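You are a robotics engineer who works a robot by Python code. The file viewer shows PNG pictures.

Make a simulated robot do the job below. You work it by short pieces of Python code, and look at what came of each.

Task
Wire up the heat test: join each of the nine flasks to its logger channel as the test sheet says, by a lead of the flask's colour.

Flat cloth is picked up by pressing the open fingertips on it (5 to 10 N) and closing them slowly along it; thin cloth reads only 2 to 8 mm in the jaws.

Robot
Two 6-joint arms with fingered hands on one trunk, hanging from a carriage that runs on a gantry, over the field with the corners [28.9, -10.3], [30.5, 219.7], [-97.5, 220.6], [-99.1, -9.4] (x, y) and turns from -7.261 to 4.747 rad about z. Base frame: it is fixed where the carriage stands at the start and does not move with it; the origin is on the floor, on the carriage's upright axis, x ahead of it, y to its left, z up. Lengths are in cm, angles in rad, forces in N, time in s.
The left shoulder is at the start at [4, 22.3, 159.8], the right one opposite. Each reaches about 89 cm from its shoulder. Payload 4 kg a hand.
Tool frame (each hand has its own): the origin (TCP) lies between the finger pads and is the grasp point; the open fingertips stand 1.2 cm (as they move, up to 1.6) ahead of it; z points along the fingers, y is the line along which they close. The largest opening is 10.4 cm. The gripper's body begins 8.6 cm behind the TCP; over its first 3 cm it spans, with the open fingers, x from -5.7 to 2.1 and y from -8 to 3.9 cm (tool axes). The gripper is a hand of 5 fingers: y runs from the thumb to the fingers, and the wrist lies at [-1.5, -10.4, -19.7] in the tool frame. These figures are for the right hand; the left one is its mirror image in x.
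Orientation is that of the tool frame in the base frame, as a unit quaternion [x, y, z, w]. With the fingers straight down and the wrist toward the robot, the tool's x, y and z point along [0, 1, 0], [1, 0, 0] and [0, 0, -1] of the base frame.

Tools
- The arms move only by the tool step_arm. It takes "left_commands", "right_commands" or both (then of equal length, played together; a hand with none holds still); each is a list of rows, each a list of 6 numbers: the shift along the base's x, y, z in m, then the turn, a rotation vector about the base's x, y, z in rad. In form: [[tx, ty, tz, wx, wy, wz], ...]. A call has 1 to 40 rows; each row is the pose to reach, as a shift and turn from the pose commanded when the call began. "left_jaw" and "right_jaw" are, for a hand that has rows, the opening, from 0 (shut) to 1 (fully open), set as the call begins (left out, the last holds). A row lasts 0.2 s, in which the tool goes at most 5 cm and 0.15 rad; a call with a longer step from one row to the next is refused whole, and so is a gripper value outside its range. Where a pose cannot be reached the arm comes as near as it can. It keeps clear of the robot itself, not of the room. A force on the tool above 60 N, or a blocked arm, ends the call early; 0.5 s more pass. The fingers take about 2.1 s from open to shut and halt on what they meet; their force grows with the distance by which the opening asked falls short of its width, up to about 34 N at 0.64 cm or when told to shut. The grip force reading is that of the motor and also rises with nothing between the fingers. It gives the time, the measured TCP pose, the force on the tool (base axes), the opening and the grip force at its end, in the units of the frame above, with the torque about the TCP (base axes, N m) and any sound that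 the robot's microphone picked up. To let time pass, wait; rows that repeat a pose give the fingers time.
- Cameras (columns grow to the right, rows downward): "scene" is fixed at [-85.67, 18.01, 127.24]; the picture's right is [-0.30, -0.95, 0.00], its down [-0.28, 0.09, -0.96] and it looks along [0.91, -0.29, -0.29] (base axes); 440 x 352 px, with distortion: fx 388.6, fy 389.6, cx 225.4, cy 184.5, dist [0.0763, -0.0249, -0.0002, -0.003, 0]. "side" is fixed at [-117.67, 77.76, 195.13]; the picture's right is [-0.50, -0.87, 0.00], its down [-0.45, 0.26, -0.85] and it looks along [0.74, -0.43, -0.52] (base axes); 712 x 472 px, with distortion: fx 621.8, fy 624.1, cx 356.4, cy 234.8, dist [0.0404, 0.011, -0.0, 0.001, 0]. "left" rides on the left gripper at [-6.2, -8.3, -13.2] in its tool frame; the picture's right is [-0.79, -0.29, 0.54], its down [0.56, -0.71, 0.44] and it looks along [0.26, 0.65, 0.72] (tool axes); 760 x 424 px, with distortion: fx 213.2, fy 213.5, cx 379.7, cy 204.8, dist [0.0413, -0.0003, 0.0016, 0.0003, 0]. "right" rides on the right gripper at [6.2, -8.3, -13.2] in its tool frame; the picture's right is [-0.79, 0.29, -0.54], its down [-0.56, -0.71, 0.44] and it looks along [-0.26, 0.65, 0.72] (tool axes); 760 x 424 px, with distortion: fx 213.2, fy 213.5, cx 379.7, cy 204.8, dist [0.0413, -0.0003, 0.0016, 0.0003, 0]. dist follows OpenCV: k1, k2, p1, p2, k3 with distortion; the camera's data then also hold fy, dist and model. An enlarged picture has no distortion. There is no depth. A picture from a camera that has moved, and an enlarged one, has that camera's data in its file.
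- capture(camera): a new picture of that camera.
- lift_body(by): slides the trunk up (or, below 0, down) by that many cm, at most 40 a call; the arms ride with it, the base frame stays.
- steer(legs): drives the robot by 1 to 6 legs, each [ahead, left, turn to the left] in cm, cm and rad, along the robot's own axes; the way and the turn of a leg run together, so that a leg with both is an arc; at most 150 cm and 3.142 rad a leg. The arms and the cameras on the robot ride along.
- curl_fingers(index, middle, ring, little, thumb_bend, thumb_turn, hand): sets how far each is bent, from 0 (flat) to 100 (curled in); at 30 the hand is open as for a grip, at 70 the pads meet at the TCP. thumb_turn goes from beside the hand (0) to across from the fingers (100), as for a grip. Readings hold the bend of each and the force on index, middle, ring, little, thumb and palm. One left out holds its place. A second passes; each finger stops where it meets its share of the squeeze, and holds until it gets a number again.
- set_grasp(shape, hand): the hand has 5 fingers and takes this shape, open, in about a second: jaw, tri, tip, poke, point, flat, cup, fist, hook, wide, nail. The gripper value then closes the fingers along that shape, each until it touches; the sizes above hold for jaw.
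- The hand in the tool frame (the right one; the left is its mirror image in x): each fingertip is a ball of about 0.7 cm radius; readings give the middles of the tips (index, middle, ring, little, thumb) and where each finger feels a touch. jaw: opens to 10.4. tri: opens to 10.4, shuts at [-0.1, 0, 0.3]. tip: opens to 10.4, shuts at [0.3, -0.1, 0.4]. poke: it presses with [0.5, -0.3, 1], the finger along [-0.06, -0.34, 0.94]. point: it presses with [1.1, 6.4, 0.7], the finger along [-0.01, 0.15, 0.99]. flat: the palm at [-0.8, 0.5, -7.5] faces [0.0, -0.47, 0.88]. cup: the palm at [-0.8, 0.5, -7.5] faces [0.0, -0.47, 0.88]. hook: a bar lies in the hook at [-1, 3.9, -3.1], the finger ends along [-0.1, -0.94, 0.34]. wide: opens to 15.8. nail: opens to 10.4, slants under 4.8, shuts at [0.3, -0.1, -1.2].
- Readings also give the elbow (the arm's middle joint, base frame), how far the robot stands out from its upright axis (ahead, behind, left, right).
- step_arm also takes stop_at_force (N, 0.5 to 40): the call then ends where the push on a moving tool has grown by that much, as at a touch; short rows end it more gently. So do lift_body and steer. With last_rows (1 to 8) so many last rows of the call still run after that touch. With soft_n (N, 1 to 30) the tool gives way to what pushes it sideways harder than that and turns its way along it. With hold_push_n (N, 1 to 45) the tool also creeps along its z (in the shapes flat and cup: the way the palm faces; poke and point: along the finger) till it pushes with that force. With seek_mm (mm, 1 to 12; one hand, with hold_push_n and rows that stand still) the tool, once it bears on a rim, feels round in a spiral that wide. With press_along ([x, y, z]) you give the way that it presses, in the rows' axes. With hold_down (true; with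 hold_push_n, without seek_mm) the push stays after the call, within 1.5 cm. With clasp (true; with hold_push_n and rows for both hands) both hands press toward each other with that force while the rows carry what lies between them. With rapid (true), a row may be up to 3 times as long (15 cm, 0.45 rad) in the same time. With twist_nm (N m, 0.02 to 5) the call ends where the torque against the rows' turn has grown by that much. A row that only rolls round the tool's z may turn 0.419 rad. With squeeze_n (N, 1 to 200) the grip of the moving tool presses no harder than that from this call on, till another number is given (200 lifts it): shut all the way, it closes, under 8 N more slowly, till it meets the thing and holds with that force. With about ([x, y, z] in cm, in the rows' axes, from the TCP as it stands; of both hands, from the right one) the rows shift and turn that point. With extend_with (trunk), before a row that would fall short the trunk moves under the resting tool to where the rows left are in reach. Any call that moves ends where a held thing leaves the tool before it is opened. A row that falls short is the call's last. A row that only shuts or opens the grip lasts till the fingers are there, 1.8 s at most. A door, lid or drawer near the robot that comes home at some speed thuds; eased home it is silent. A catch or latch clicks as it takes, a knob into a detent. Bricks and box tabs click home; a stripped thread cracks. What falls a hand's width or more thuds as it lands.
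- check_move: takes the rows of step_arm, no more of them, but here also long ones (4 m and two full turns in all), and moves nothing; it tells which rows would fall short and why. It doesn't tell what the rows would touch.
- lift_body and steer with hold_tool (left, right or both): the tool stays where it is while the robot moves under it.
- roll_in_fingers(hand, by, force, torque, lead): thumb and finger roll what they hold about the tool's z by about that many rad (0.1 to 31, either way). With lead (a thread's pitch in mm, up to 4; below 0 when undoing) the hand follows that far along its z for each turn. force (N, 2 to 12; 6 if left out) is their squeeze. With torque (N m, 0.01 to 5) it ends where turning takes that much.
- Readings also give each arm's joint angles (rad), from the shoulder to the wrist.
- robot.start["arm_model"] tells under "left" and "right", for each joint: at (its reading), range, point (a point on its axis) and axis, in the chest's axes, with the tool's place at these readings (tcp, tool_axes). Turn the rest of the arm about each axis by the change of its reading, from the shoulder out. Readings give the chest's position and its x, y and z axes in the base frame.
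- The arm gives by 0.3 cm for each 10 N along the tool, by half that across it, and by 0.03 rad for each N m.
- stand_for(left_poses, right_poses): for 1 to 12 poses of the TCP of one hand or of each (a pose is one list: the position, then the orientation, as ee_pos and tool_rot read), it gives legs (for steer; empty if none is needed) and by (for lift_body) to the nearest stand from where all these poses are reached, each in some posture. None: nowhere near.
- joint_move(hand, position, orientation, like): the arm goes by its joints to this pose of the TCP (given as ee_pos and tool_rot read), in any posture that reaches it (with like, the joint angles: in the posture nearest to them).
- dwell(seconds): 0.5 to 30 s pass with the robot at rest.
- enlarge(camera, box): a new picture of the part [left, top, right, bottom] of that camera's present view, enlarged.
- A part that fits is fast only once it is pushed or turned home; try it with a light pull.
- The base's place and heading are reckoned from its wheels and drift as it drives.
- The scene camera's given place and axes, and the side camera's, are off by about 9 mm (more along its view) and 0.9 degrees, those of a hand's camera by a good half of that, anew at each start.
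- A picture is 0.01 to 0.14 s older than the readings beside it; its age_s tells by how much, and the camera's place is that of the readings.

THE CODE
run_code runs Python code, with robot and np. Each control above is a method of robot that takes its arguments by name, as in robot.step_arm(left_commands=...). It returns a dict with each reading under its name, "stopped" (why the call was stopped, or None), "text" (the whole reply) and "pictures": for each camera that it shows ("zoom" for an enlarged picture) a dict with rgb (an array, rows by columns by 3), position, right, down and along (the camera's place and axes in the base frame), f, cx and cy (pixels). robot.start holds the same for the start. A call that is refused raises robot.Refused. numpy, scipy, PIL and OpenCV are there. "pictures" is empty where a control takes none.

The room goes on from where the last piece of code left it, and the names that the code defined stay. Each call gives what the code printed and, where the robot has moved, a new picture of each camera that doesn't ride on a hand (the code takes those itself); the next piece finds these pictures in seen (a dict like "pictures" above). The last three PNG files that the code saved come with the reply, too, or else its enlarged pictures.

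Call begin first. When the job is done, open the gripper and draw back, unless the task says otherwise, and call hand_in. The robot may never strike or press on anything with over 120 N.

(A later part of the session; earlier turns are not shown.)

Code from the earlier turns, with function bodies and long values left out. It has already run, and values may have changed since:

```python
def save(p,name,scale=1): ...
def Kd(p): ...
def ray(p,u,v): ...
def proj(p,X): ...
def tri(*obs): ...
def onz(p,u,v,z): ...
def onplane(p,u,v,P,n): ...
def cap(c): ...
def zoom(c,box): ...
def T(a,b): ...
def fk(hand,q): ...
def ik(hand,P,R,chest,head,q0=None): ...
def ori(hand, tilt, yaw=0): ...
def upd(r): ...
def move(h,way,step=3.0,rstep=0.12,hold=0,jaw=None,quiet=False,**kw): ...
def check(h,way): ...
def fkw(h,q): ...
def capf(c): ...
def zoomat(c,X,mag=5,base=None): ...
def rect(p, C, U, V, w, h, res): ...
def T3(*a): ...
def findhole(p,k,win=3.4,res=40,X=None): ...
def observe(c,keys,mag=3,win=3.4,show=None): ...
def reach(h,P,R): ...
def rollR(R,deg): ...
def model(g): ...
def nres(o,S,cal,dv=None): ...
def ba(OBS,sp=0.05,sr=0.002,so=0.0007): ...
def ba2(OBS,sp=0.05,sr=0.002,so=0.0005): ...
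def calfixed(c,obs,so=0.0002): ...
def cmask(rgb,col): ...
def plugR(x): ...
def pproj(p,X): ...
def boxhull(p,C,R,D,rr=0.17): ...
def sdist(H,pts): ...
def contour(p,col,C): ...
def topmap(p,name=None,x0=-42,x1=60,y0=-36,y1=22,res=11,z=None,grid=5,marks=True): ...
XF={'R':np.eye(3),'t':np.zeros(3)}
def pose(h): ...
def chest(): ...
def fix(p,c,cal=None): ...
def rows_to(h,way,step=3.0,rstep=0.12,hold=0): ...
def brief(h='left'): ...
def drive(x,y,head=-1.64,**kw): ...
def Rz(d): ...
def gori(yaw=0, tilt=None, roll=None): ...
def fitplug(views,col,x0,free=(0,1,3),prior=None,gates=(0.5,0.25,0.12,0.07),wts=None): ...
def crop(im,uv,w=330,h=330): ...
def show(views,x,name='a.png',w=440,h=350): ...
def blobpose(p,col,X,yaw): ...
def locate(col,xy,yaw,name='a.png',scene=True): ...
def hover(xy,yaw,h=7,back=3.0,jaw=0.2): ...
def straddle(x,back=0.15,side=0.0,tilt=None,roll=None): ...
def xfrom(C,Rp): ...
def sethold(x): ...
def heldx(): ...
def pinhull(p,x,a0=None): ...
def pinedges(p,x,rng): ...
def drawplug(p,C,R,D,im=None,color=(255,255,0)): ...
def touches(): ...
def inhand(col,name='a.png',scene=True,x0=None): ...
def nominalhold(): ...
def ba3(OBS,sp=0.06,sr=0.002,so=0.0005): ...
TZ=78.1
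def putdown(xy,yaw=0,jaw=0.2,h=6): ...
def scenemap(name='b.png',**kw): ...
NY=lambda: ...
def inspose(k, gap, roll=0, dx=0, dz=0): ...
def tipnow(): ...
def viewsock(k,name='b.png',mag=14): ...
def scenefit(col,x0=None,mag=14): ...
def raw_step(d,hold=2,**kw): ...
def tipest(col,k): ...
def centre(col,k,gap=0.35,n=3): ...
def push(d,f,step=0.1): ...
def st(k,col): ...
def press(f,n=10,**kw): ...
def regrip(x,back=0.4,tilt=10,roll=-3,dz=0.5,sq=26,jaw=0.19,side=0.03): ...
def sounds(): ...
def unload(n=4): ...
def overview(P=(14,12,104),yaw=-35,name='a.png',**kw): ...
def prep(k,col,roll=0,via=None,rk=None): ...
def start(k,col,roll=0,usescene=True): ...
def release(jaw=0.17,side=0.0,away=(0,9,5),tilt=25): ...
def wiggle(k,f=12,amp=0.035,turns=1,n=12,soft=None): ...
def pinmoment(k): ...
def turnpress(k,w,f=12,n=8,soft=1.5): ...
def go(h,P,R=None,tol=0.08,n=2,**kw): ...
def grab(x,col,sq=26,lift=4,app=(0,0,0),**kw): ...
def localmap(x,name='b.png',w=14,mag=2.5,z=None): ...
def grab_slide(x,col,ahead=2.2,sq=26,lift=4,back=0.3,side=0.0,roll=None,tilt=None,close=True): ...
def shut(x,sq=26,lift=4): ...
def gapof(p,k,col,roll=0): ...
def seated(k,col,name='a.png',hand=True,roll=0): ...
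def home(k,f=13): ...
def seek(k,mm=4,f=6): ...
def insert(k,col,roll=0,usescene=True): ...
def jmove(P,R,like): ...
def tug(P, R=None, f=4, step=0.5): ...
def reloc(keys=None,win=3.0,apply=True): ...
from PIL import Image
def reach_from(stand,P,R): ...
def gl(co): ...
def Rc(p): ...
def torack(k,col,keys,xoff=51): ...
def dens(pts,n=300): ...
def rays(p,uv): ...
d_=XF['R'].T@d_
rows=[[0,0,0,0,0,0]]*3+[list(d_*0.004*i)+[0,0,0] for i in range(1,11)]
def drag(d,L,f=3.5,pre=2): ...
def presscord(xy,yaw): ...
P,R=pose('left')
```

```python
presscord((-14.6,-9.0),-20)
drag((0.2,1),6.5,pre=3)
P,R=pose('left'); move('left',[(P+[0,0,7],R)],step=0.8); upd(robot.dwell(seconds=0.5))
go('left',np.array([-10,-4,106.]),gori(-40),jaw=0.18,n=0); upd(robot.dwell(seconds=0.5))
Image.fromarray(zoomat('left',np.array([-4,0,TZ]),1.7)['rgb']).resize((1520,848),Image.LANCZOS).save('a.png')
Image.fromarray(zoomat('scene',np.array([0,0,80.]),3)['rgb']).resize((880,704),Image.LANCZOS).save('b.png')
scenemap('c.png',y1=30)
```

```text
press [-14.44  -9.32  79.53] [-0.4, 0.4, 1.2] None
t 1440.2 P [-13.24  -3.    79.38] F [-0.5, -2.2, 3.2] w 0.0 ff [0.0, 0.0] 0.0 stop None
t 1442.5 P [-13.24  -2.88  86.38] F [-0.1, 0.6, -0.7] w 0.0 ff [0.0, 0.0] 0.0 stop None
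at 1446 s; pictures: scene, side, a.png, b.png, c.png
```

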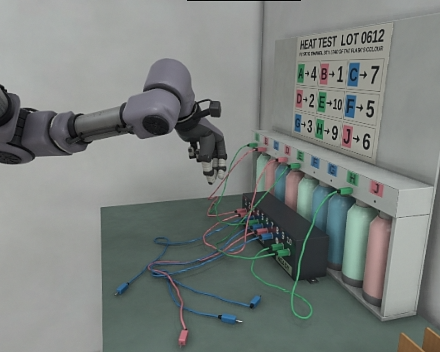

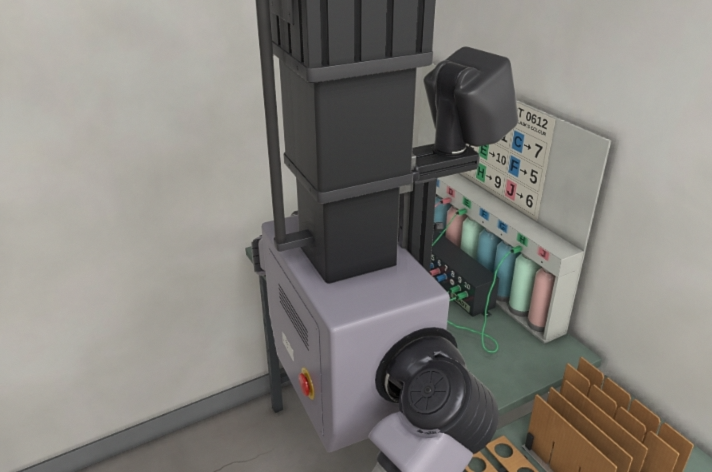

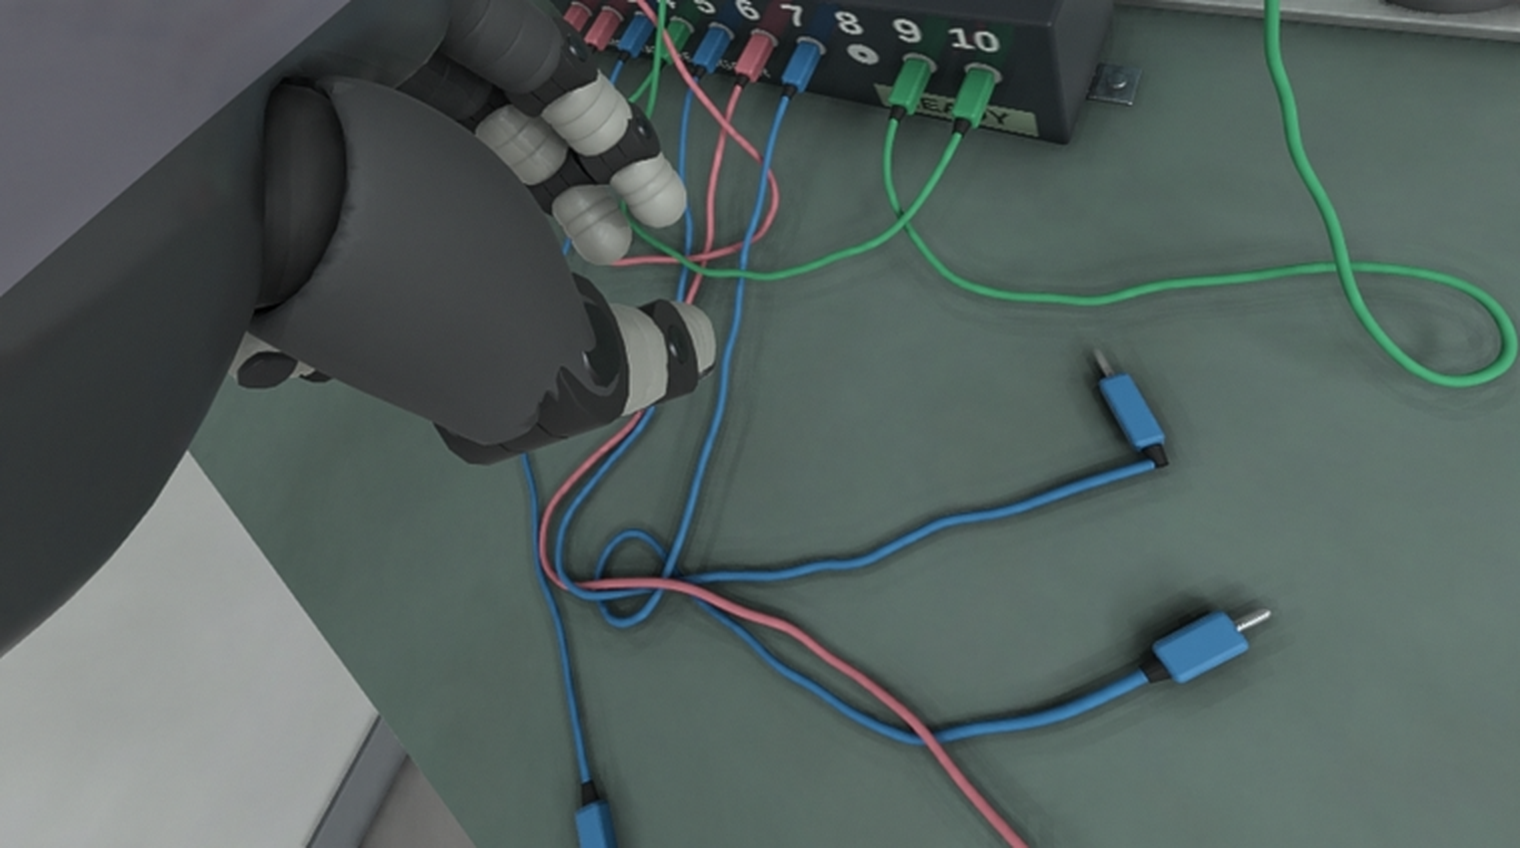

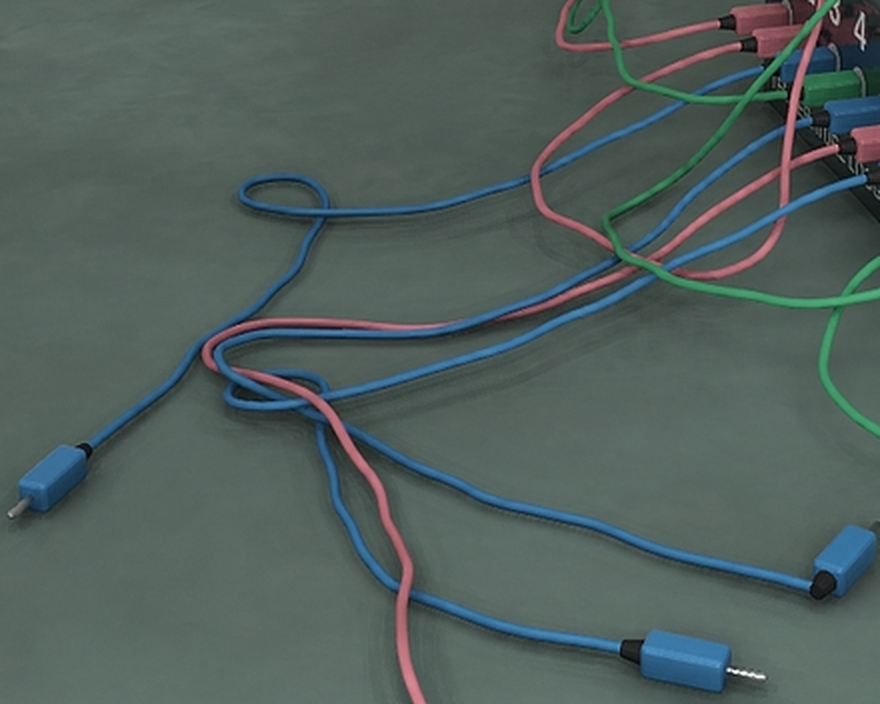

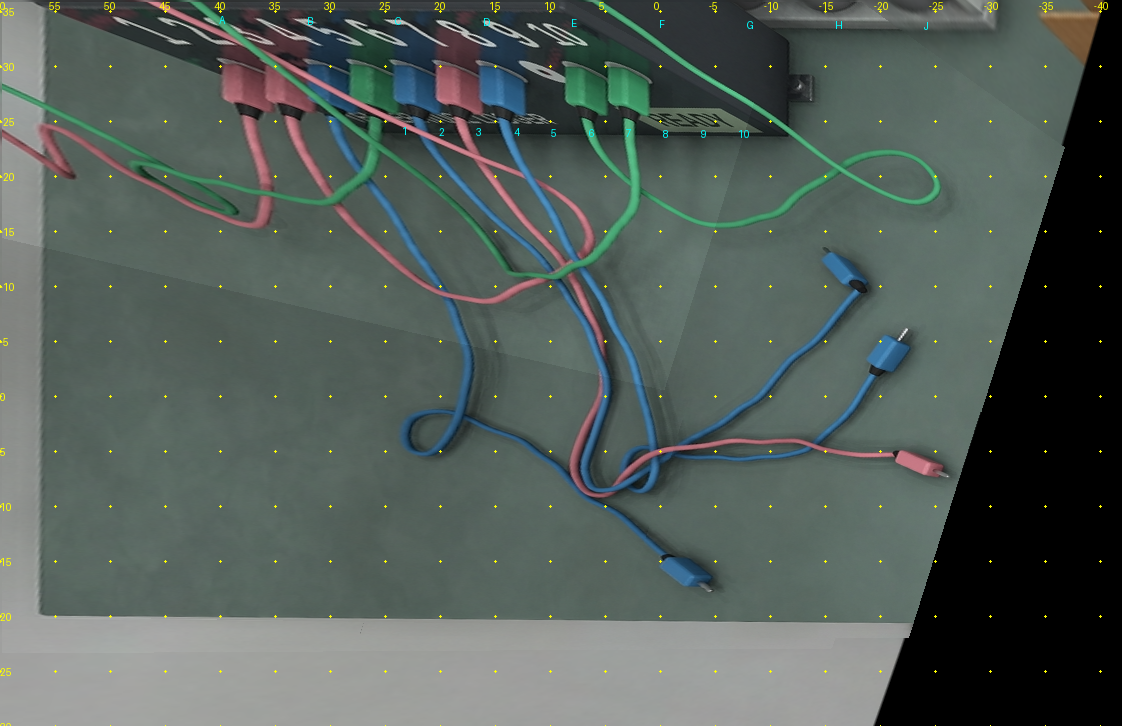

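```python
hover((-16.6,-9),0,h=8,jaw=0.2); brief(); upd(robot.dwell(seconds=0.5))
x=locate('blue',(-16.6,-11.3),50,scene=True); print(x)
localmap(x)
Image.fromarray(zoomat('left',x[:3],5)['rgb']).save('c.png')
```

```text
q [0.105, 0.056, 0.0, 1.539, -0.649, -1.588, 1.665]
t 1448.4 P [-16.54  -5.93  86.07] F [0.4, 0.9, 0.3] w 1.87 ff [0.0, 0.0] 0.0 stop None
 2-view [-17.1  -11.18  78.69] [40.47  3.93  4.89] [297, 243] 0.01
plug [-17.12 -11.16  78.73] 42.7 [154] 0.022
[-17.12 -11.16  78.73   0.75   0.     0.  ]
at 1449 s; pictures: scene, side, a.png, b.png, c.png
```

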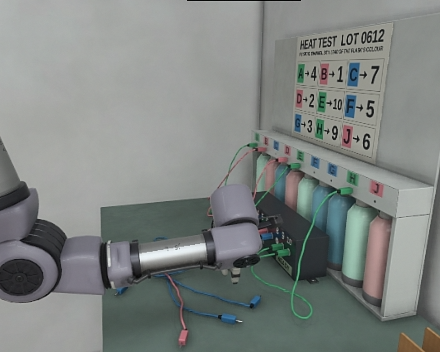

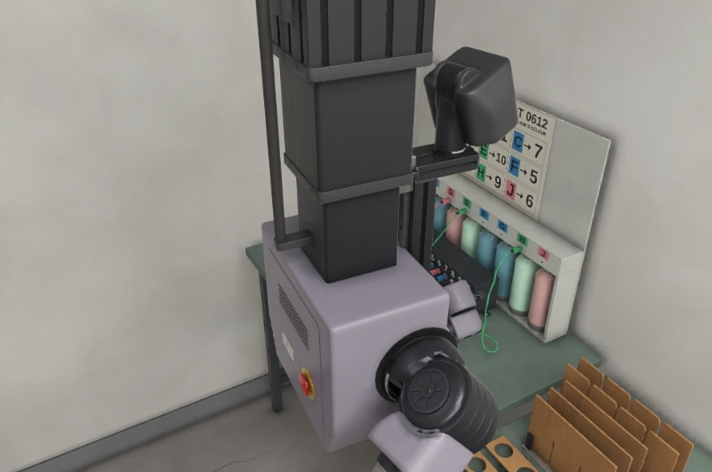

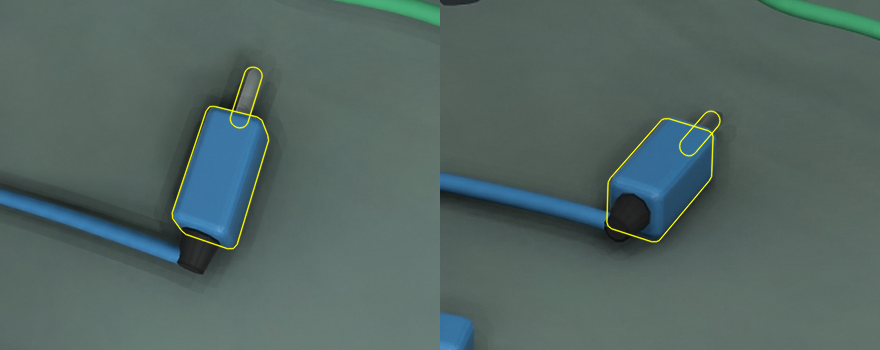

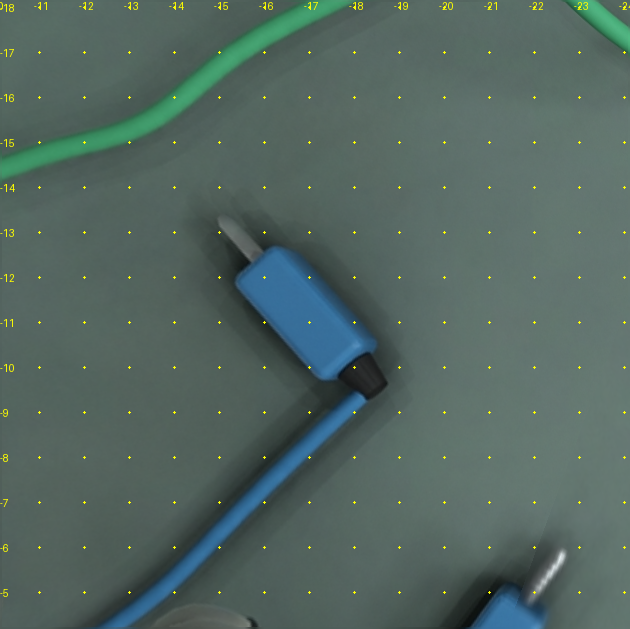

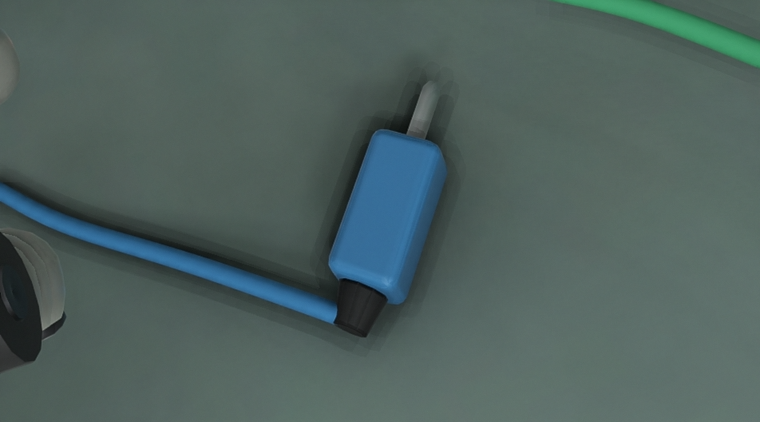

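```python
drive(-60,41,hold_tool='left')
hover(x[:2],18,h=8,back=1.0,jaw=0.3); upd(robot.dwell(seconds=0.5))
x=locate('blue',x[:2],42,scene=False); print(x)
xr=x.copy(); xr[3]=np.radians(20)
ok=grab(xr,'blue',lift=3,back=0.3); print(ok); brief(); upd(robot.dwell(seconds=0.5))
print(inhand('blue',scene=False))
```

```text
drive [-59.87  40.98 135.45] None
q [0.321, 0.169, 0.0, 1.237, -0.532, -1.695, 1.918]
plug [-17.07 -11.33  78.73] 41.8 [290] 0.019
[-17.07 -11.33  78.73   0.73   0.     0.  ]
second look differs [-17.   -11.29  78.73   0.76   0.     0.  ] [154] 0.018
touch at [-17.25 -11.02  79.34] aim [-17.14 -11.04] [-0.3, 0.3, 0.4] [None, None, None, None, [0.6, -2.51, 1.19]]
t 1463.3 P [-17.15 -11.12  82.25] F [-0.1, -1.3, -0.9] w 0.18 ff [14.1, 12.0] 26.2 stop None
[[-0.7, 0.51, 0.51], [0.97, 0.3, 0.43], None, None, [0.16, -0.98, 0.26]] [-0.28 -0.05  0.65]
True
t 1463.3 P [-17.15 -11.12  82.25] F [-0.1, -1.3, -0.9] w 0.18 ff [14.1, 12.0] 26.2 stop None
held C [-0.16 -0.21  0.59] tip [-2.94  0.17  1.22] ypr [28.4 -5.5  7. ] scene off [0. 0. 0.] [92, 22] 0.012
[-17.25 -11.4   81.66   0.5   -0.1    0.12]
at 1464 s; pictures: scene, side, a.png
```

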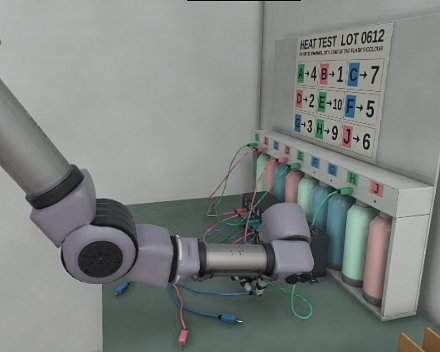

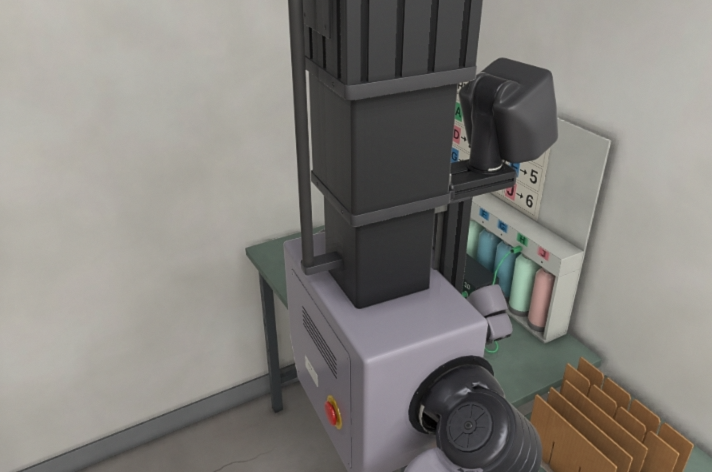

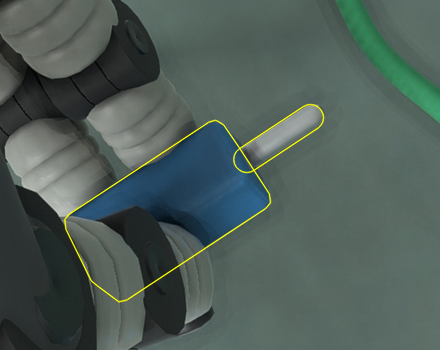

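```python
tug(np.array([-15,-8,87.]),gori(0)); tug(np.array([-13,-7,95.]),gori(-8)); brief(); upd(robot.dwell(seconds=0.5))
print(inhand('blue')); print(touches())
Image.fromarray(zoomat('scene',np.array([-3,-2,84.]),2.5)['rgb']).resize((880,704),Image.LANCZOS).save('b.png')
```

```text
t 1470.6 P [-13.01  -6.84  94.89] F [-0.7, -0.1, -0.5] w 0.19 ff [17.2, 9.3] 26.4 stop None
held C [-0.22 -0.18  0.79] tip [-3.05  0.1   1.16] ypr [-2.1 -0.1  6.3] scene off [ 0.11 -0.07  0.12] [88, 80, 18, 22] 0.011
[-13.21  -7.17  94.13  -0.04  -0.     0.11]
[(0, array([-0.71,  0.49,  0.41])), (1, array([1.09, 0.3 , 0.35])), (4, array([ 0.1 , -0.87,  0.37]))]
at 1471 s; pictures: scene, side, a.png, b.png
```

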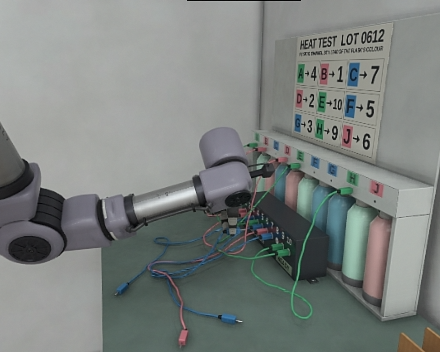

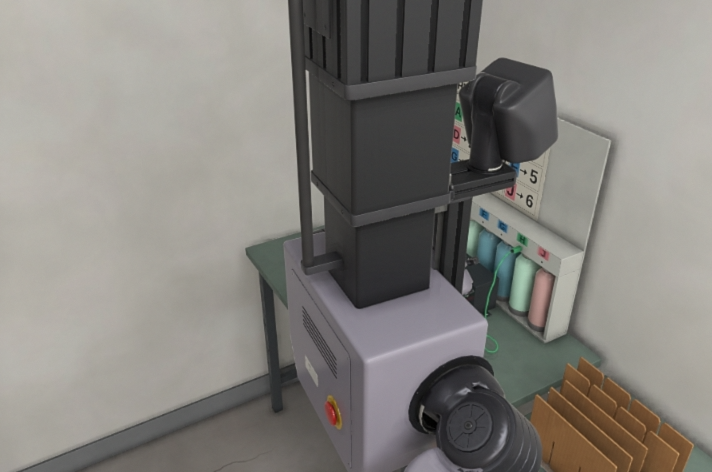

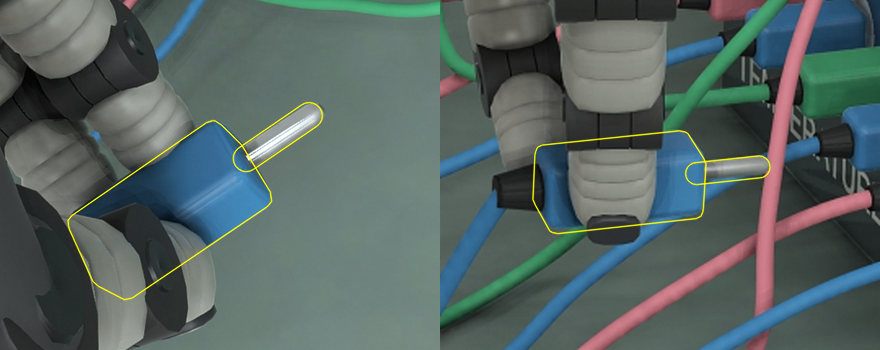

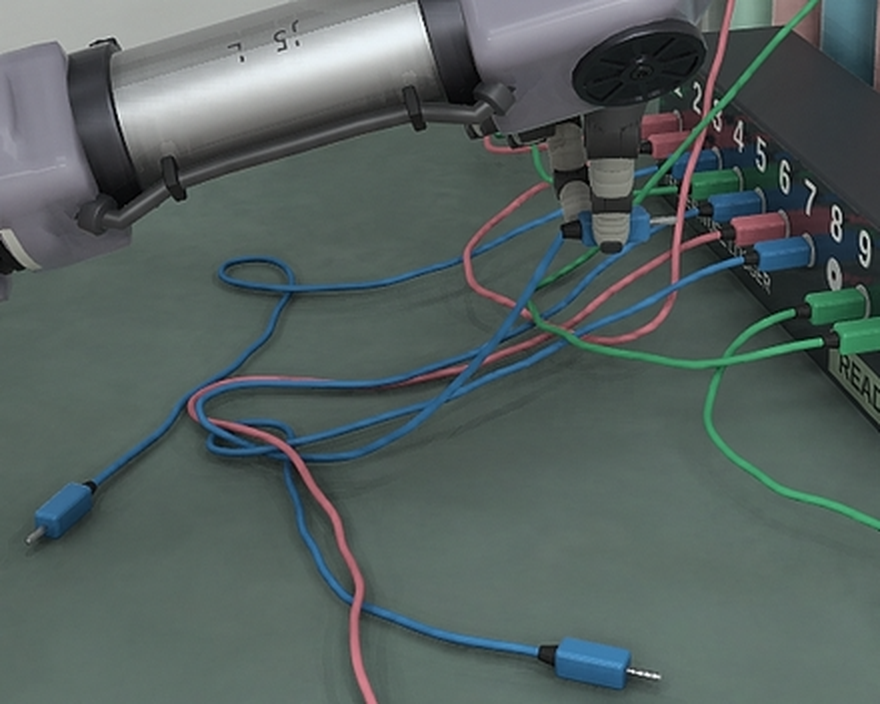

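```python
print(torack('F','blue',['F','G','J'],xoff=50))
Image.fromarray(zoomat('scene',np.array([0,-8,86.]),2.2)['rgb']).resize((1100,880),Image.LANCZOS).save('b.png')
```

```text
t 1478.6 P [-13.01  -6.86 105.84] F [-0.3, 0.6, -0.5] w 0.12 ff [16.4, 9.1] 25.4 stop None
drive [-47.28  36.93 146.37] None
t 1482.0 P [ -0.59 -11.09 105.84] F [-0.3, 1.1, -0.3] w 0.12 ff [16.2, 8.9] 25.0 stop None
drive [-50.29  27.36 146.39] None
t 1484.7 P [ -0.54 -10.66 105.92] F [0.4, 1.1, -0.6] w 0.12 ff [16.1, 8.7] 24.7 stop None
t 1490.5 P [  0.32 -23.66 102.62] F [0.4, -0.1, -0.2] w 0.15 ff [15.5, 8.3] 23.8 stop None
reloc ['F', 'G'] [ 0.1   0.09 -0.03] [-0.  0. -0.] rms 0.07
held C [-0.42 -0.21  0.85] tip [-3.26  0.04  1.18] ypr [-1.5  0.7  0.4] scene off [ 0.04 -0.11  0.14] [87, 85, 26, 22] 0.011
[  0.09 -24.07 101.86  -0.03   0.01   0.01]
at 1491 s; pictures: scene, side, a.png, b.png
```

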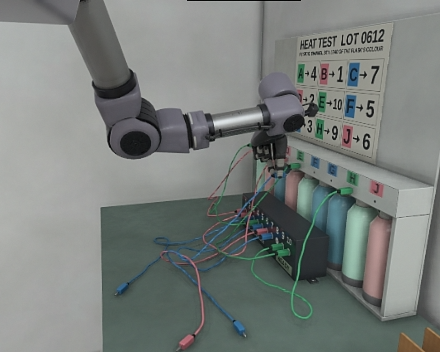

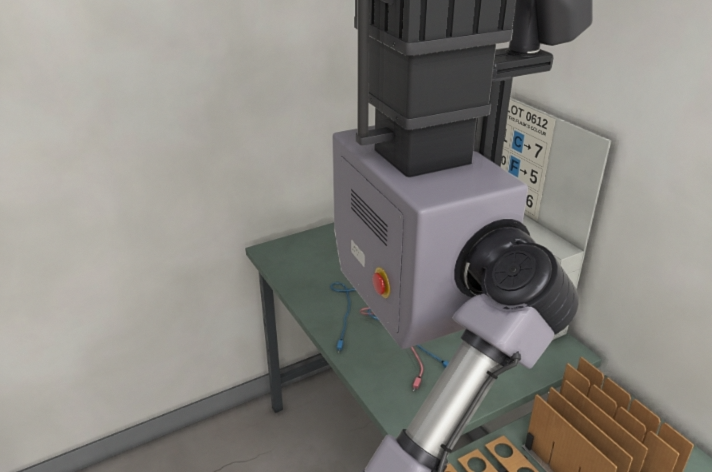

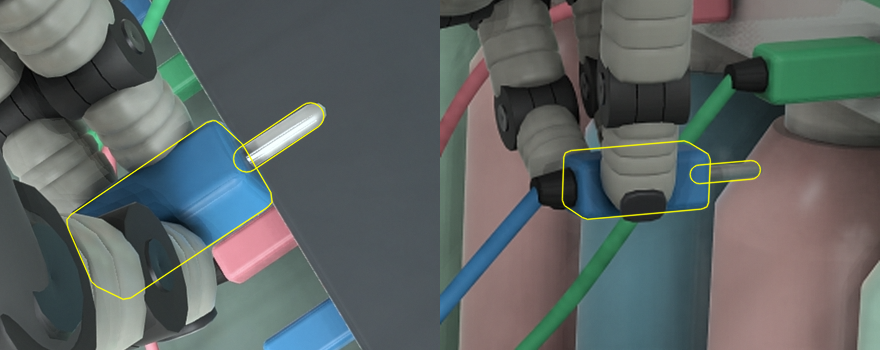

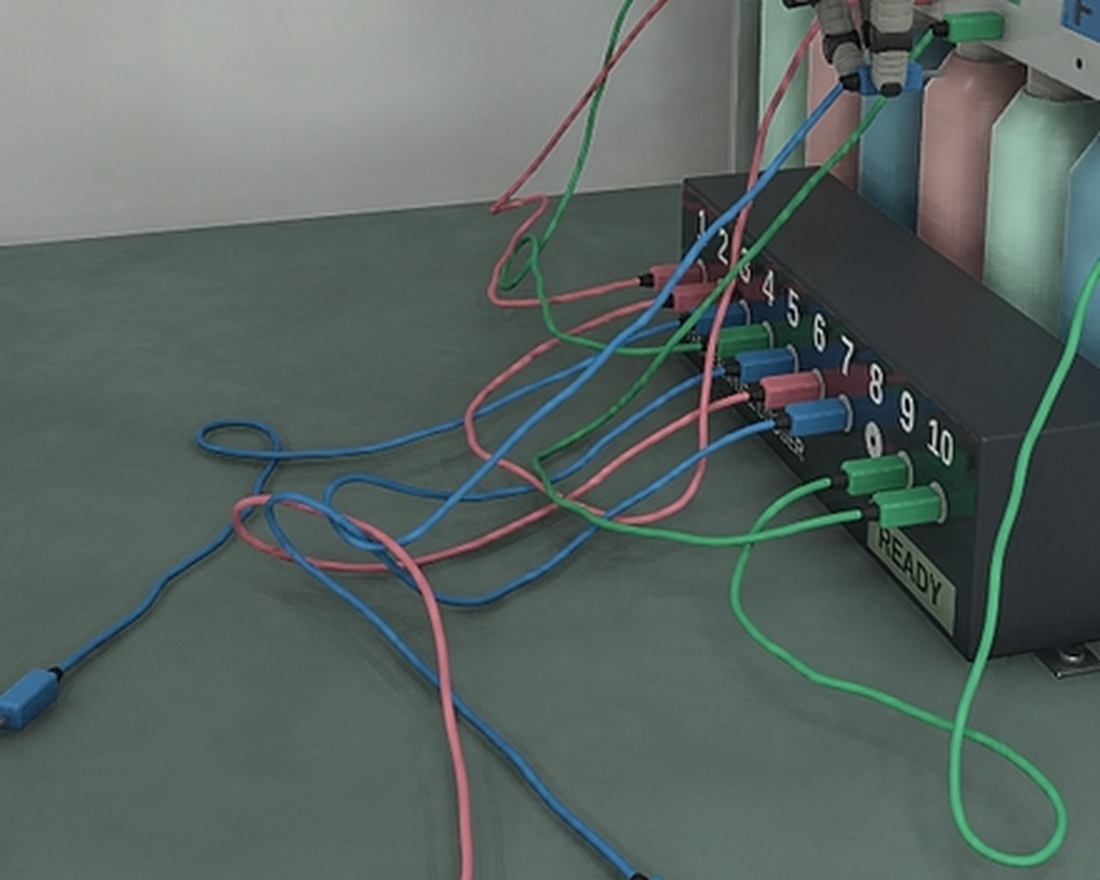

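```python
Image.fromarray(zoomat('scene',np.array([1,1,82.]),6)['rgb']).resize((1100,880),Image.LANCZOS).save('b.png')
Image.fromarray(zoomat('left',np.array([2,0,81.]),3)['rgb']).resize((1140,636),Image.LANCZOS).save('a.png')
```

```text
at 1491 s; pictures: b.png, a.png
```

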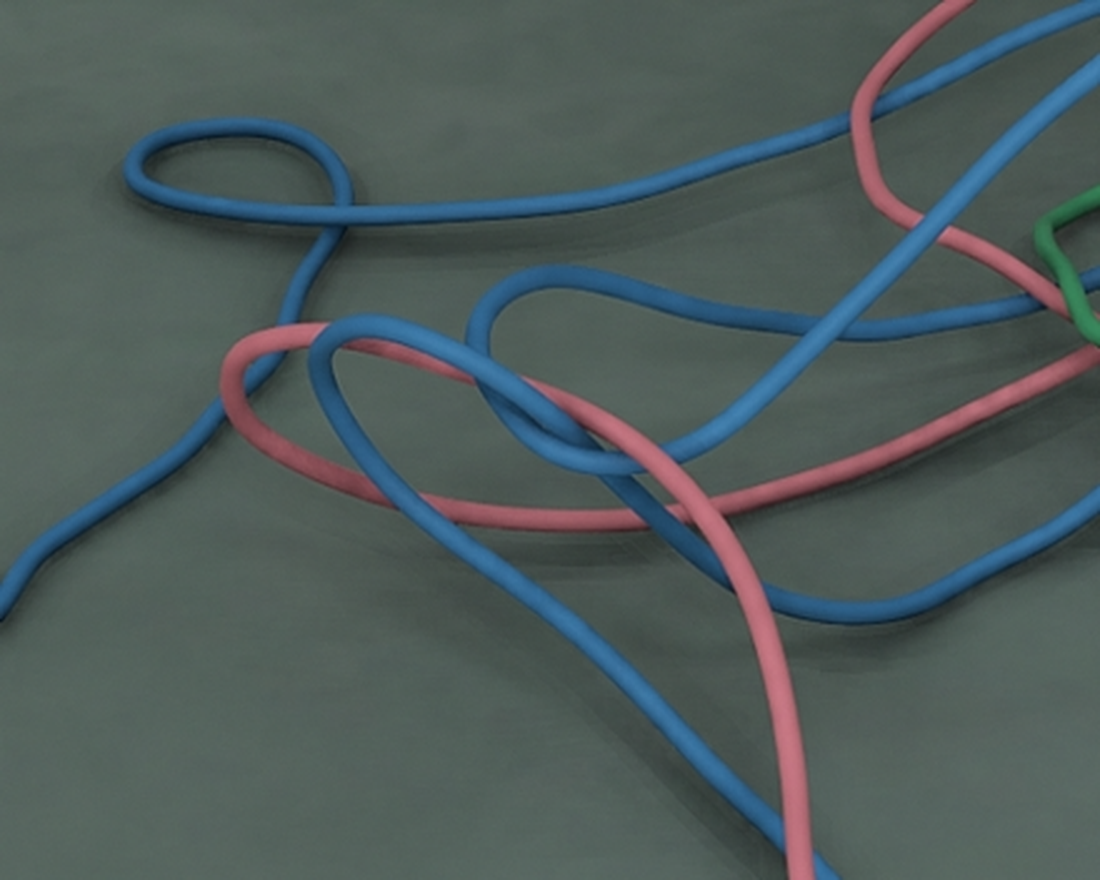

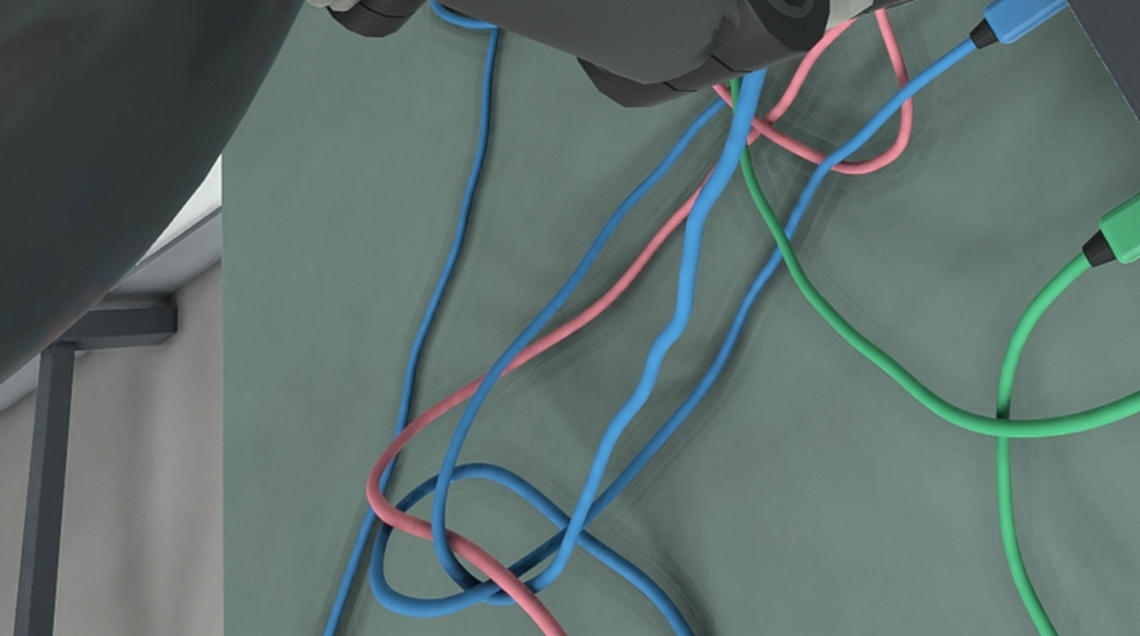

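```python
ok=insert('F','blue',roll=0); print(ok); brief()
if ok:
    release(jaw=0.19,away=(-2,10,6)); brief()
    print(seated('F','blue'))
    scenemap('c.png',y1=30)
```

```text
tip-socket [-0.04  0.51  0.18] scene-read [-0.02  0.06]
 tip-socket [0.02 0.48 0.04] scene-read [-0.13  0.17]
started: tip [-0.13 -0.66 -0.24] [ 0.04 -0.44 -0.08] F [0.3, 2.1, 0.7] stop
 turn [0.3 0.  1.4] tip [ 0.17 -1.07 -0.32] [1.5, 11.1, 3.0] M [ 0.01  0.02 -0.02] [ 1.1 -0.6  0.4] [16.6, 8.9] [] None
 turn [ 0.3  0.  -0.3] tip [ 0.24 -1.2  -0.25] [0.6, 12.8, 2.5] M [-0.04  0.01  0.05] [ 0.7 -1.3 -0.1] [15.0, 13.3] [] None
 turn [-0.8 -0.   0.9] tip [ 0.31 -1.26 -0.21] [0.7, 14.7, 2.0] M [-0.01  0.    0.03] [ 1.7 -0.5 -0.3] [14.1, 13.5] [] None
 turn [-0.2 -0.   0.6] tip [ 0.23 -1.18 -0.26] [1.4, 14.7, 1.2] M [-0.03 -0.    0.07] [ 2.2 -0.3 -0.1] [14.4, 13.8] [] None
 turn [-0.7 -0.   1.3] tip [ 0.32 -1.41 -0.16] [1.4, 13.7, 0.7] M [-0.    0.02  0.02] [3.6 0.5 0. ] [14.6, 14.1] [] None
 turn [-0.1 -0.   0.4] tip [ 0.33 -1.79 -0.1 ] [-0.9, 16.2, 3.5] M [0.01 0.03 0.03] [4.4 0.3 0. ] [14.1, 13.7] ['heard: snap'] None
 turn [0. 0. 0.] tip [ 0.32 -1.84 -0.06] [-0.5, 15.0, 0.0] M [-0.05  0.03  0.11] [ 4.4  0.2 -0.1] [14.4, 14.0] [] None
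snap True
True
t 1510.2 P [  0.18 -32.38 102.72] F [-0.5, 15.0, 0.0] w 0.22 ff [14.4, 14.0] 28.0 stop None
  unload [-0.48 15.    0.  ] -> [1.82, 6.61, -0.24]
  unload [ 1.83  6.61 -0.24] -> [2.69, -0.16, -1.11]
  unload [ 2.69 -0.16 -1.11] -> [0.89, -0.23, 0.28]
 light pull [-0.3, -1.4, -0.5] True []
  unload [-0.3 -1.4 -0.5] -> [-0.23, -0.42, 1.98]
  unload [-0.23 -0.42  1.98] -> [1.6, -0.94, 0.02]
t 1518.1 P [ -0.03 -32.16 102.66] F [-1.5, -0.7, -0.9] w 2.18 ff [0.1, 0.0] 0.1 stop None
t 1521.7 P [ -2.17 -22.16 108.74] F [-0.2, 0.1, -0.4] w 2.18 ff [0.0, 0.0] 0.1 stop None
F gap -0.06 roll -7.9 178
[ -0.17 -32.51 101.94  -0.01   0.    -0.14]
at 1522 s; pictures: scene, side, a.png, c.png
```

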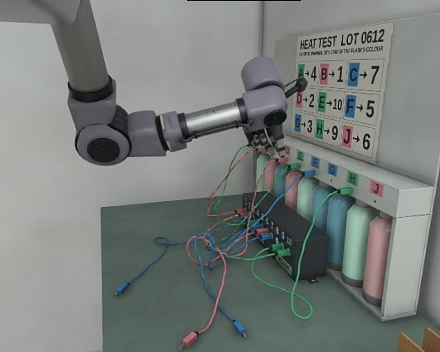

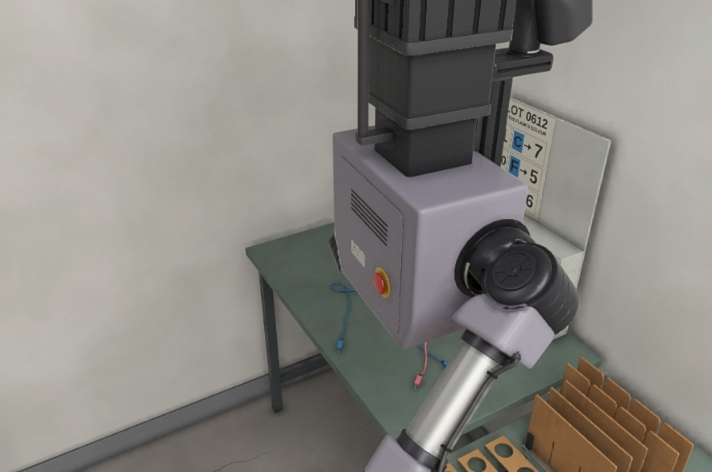

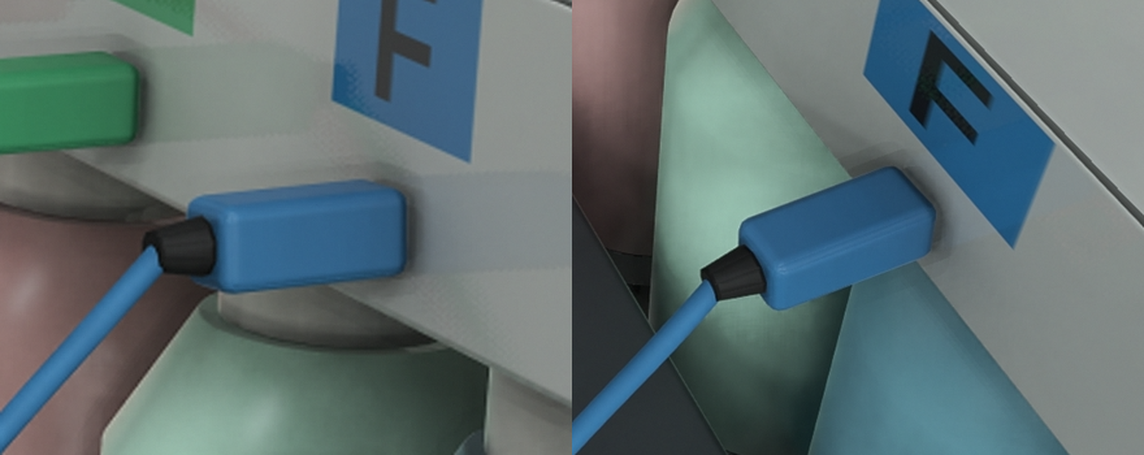

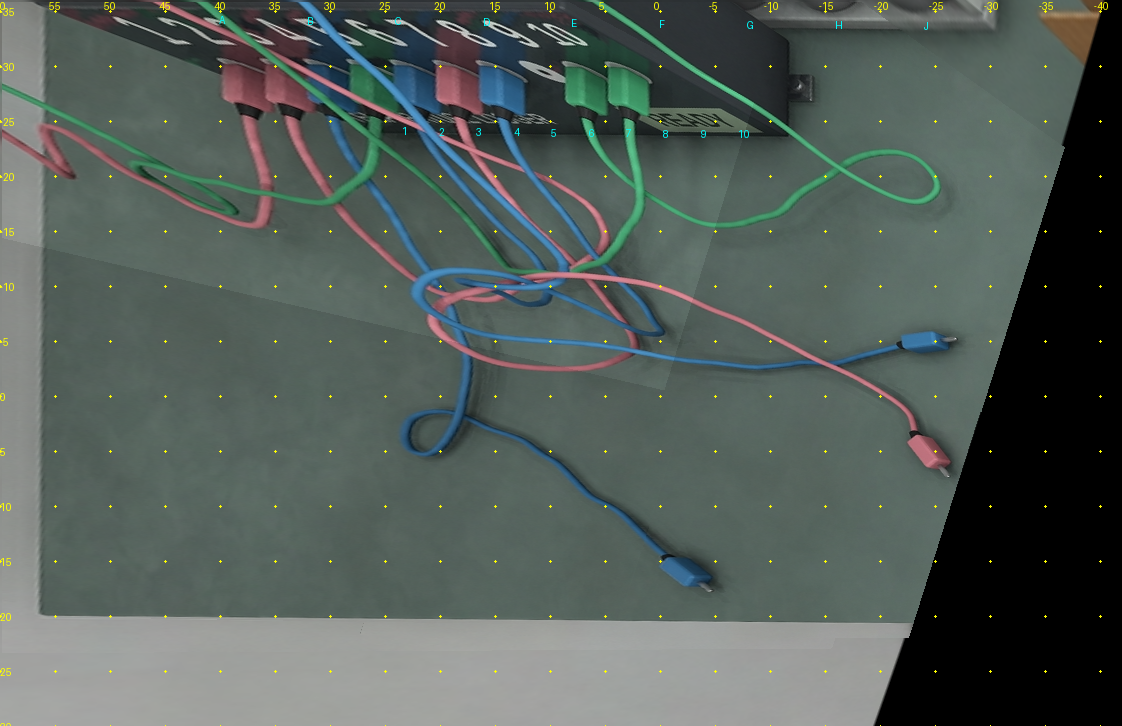

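```python
go('left',np.array([-8,-14,110.]),gori(-40,7),n=0)
drive(-50,50,stop_at_force=5); brief()
print(reach('left',np.array([-24.5,4.7,90.3]),gori(-140)))
go('left',np.array([-14,4,108.]),gori(-90,7),n=0); upd(robot.dwell(seconds=0.5))
Image.fromarray(zoomat('left',np.array([-8,-6,82.]),1.6)['rgb']).resize((1520,848),Image.LANCZOS).save('a.png')
Image.fromarray(zoomat('scene',np.array([-5,-8,86.]),2.2)['rgb']).resize((1100,880),Image.LANCZOS).save('b.png')
```

```text
drive [-49.94  49.89 146.4 ] None
t 1528.7 P [ -8.11   8.07 109.9 ] F [-0.4, 0.1, -0.4] w 2.17 ff [0.0, 0.0] 0.0 stop None
(array([-0.04,  0.39,  0.  ,  1.65,  0.97, -1.17, -0.81]), np.float64(0.0), np.float64(0.79))
at 1531 s; pictures: scene, side, a.png, b.png
```

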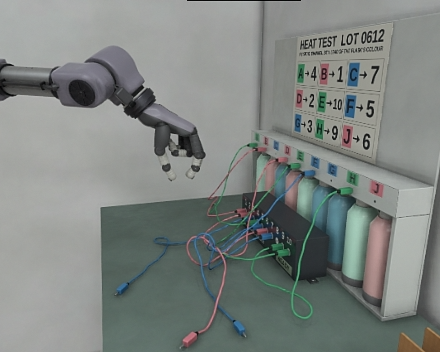

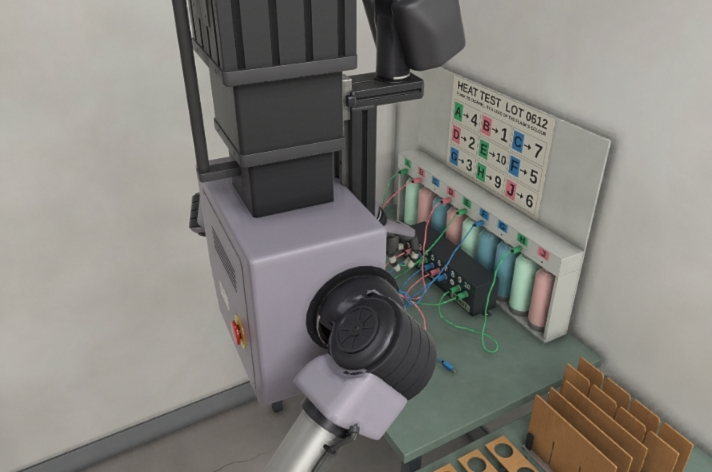

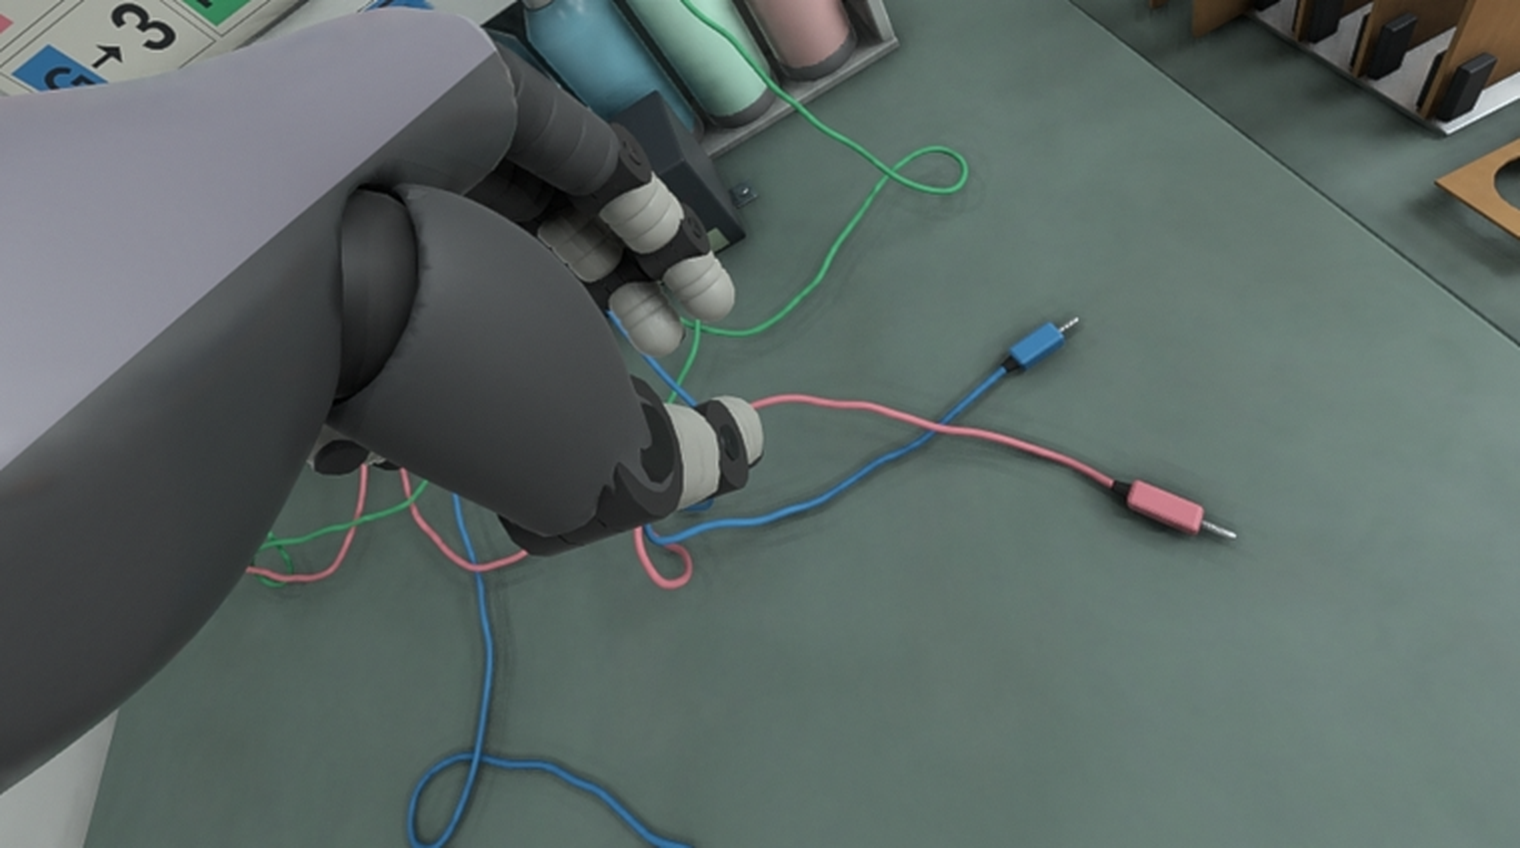

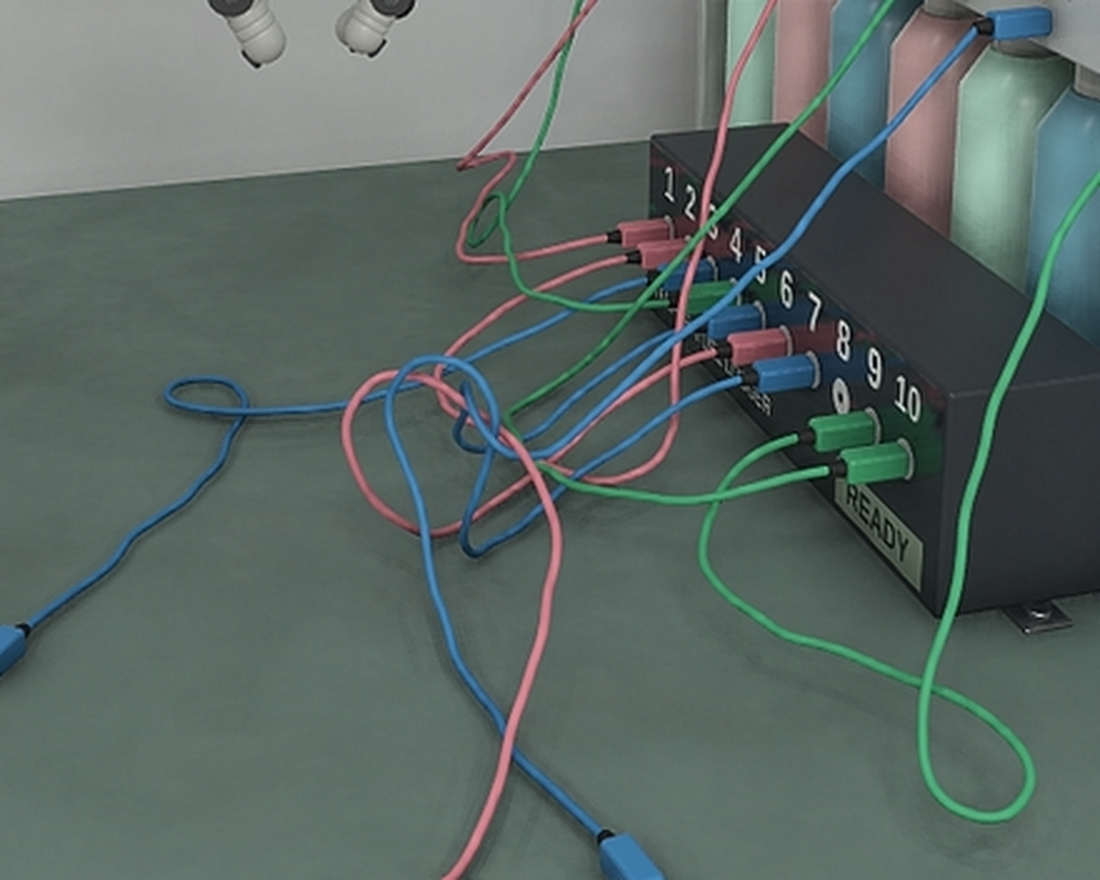

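```python
upd(robot.lift_body(by=-10.8,stop_at_force=5)); brief()
go('left',np.array([-22,4,94.]),gori(-130,7),n=0)
hover((-24.5,4.7),-138,h=8,back=2.0,jaw=0.18); brief(); upd(robot.dwell(seconds=0.5))
x=locate('red',(-24.5,4.7),-138,scene=False); print(x)
localmap(x)
```

```text
t 1538.4 P [-13.95   4.08  97.3 ] F [-0.5, 0.9, -0.6] w 2.17 ff [0.0, 0.1] 0.1 stop None
q [-0.044, 0.497, 0.0, 1.82, 0.998, -1.237, -0.614]
t 1541.6 P [-23.05   3.4   86.28] F [0.7, 0.4, 1.1] w 1.79 ff [0.0, 0.0] 0.1 stop None
plug [-24.72   5.08  78.73] -142.2 [161] 0.014
[-24.72   5.08  78.73  -2.48   0.     0.  ]
at 1542 s; pictures: scene, side, a.png, b.png
```

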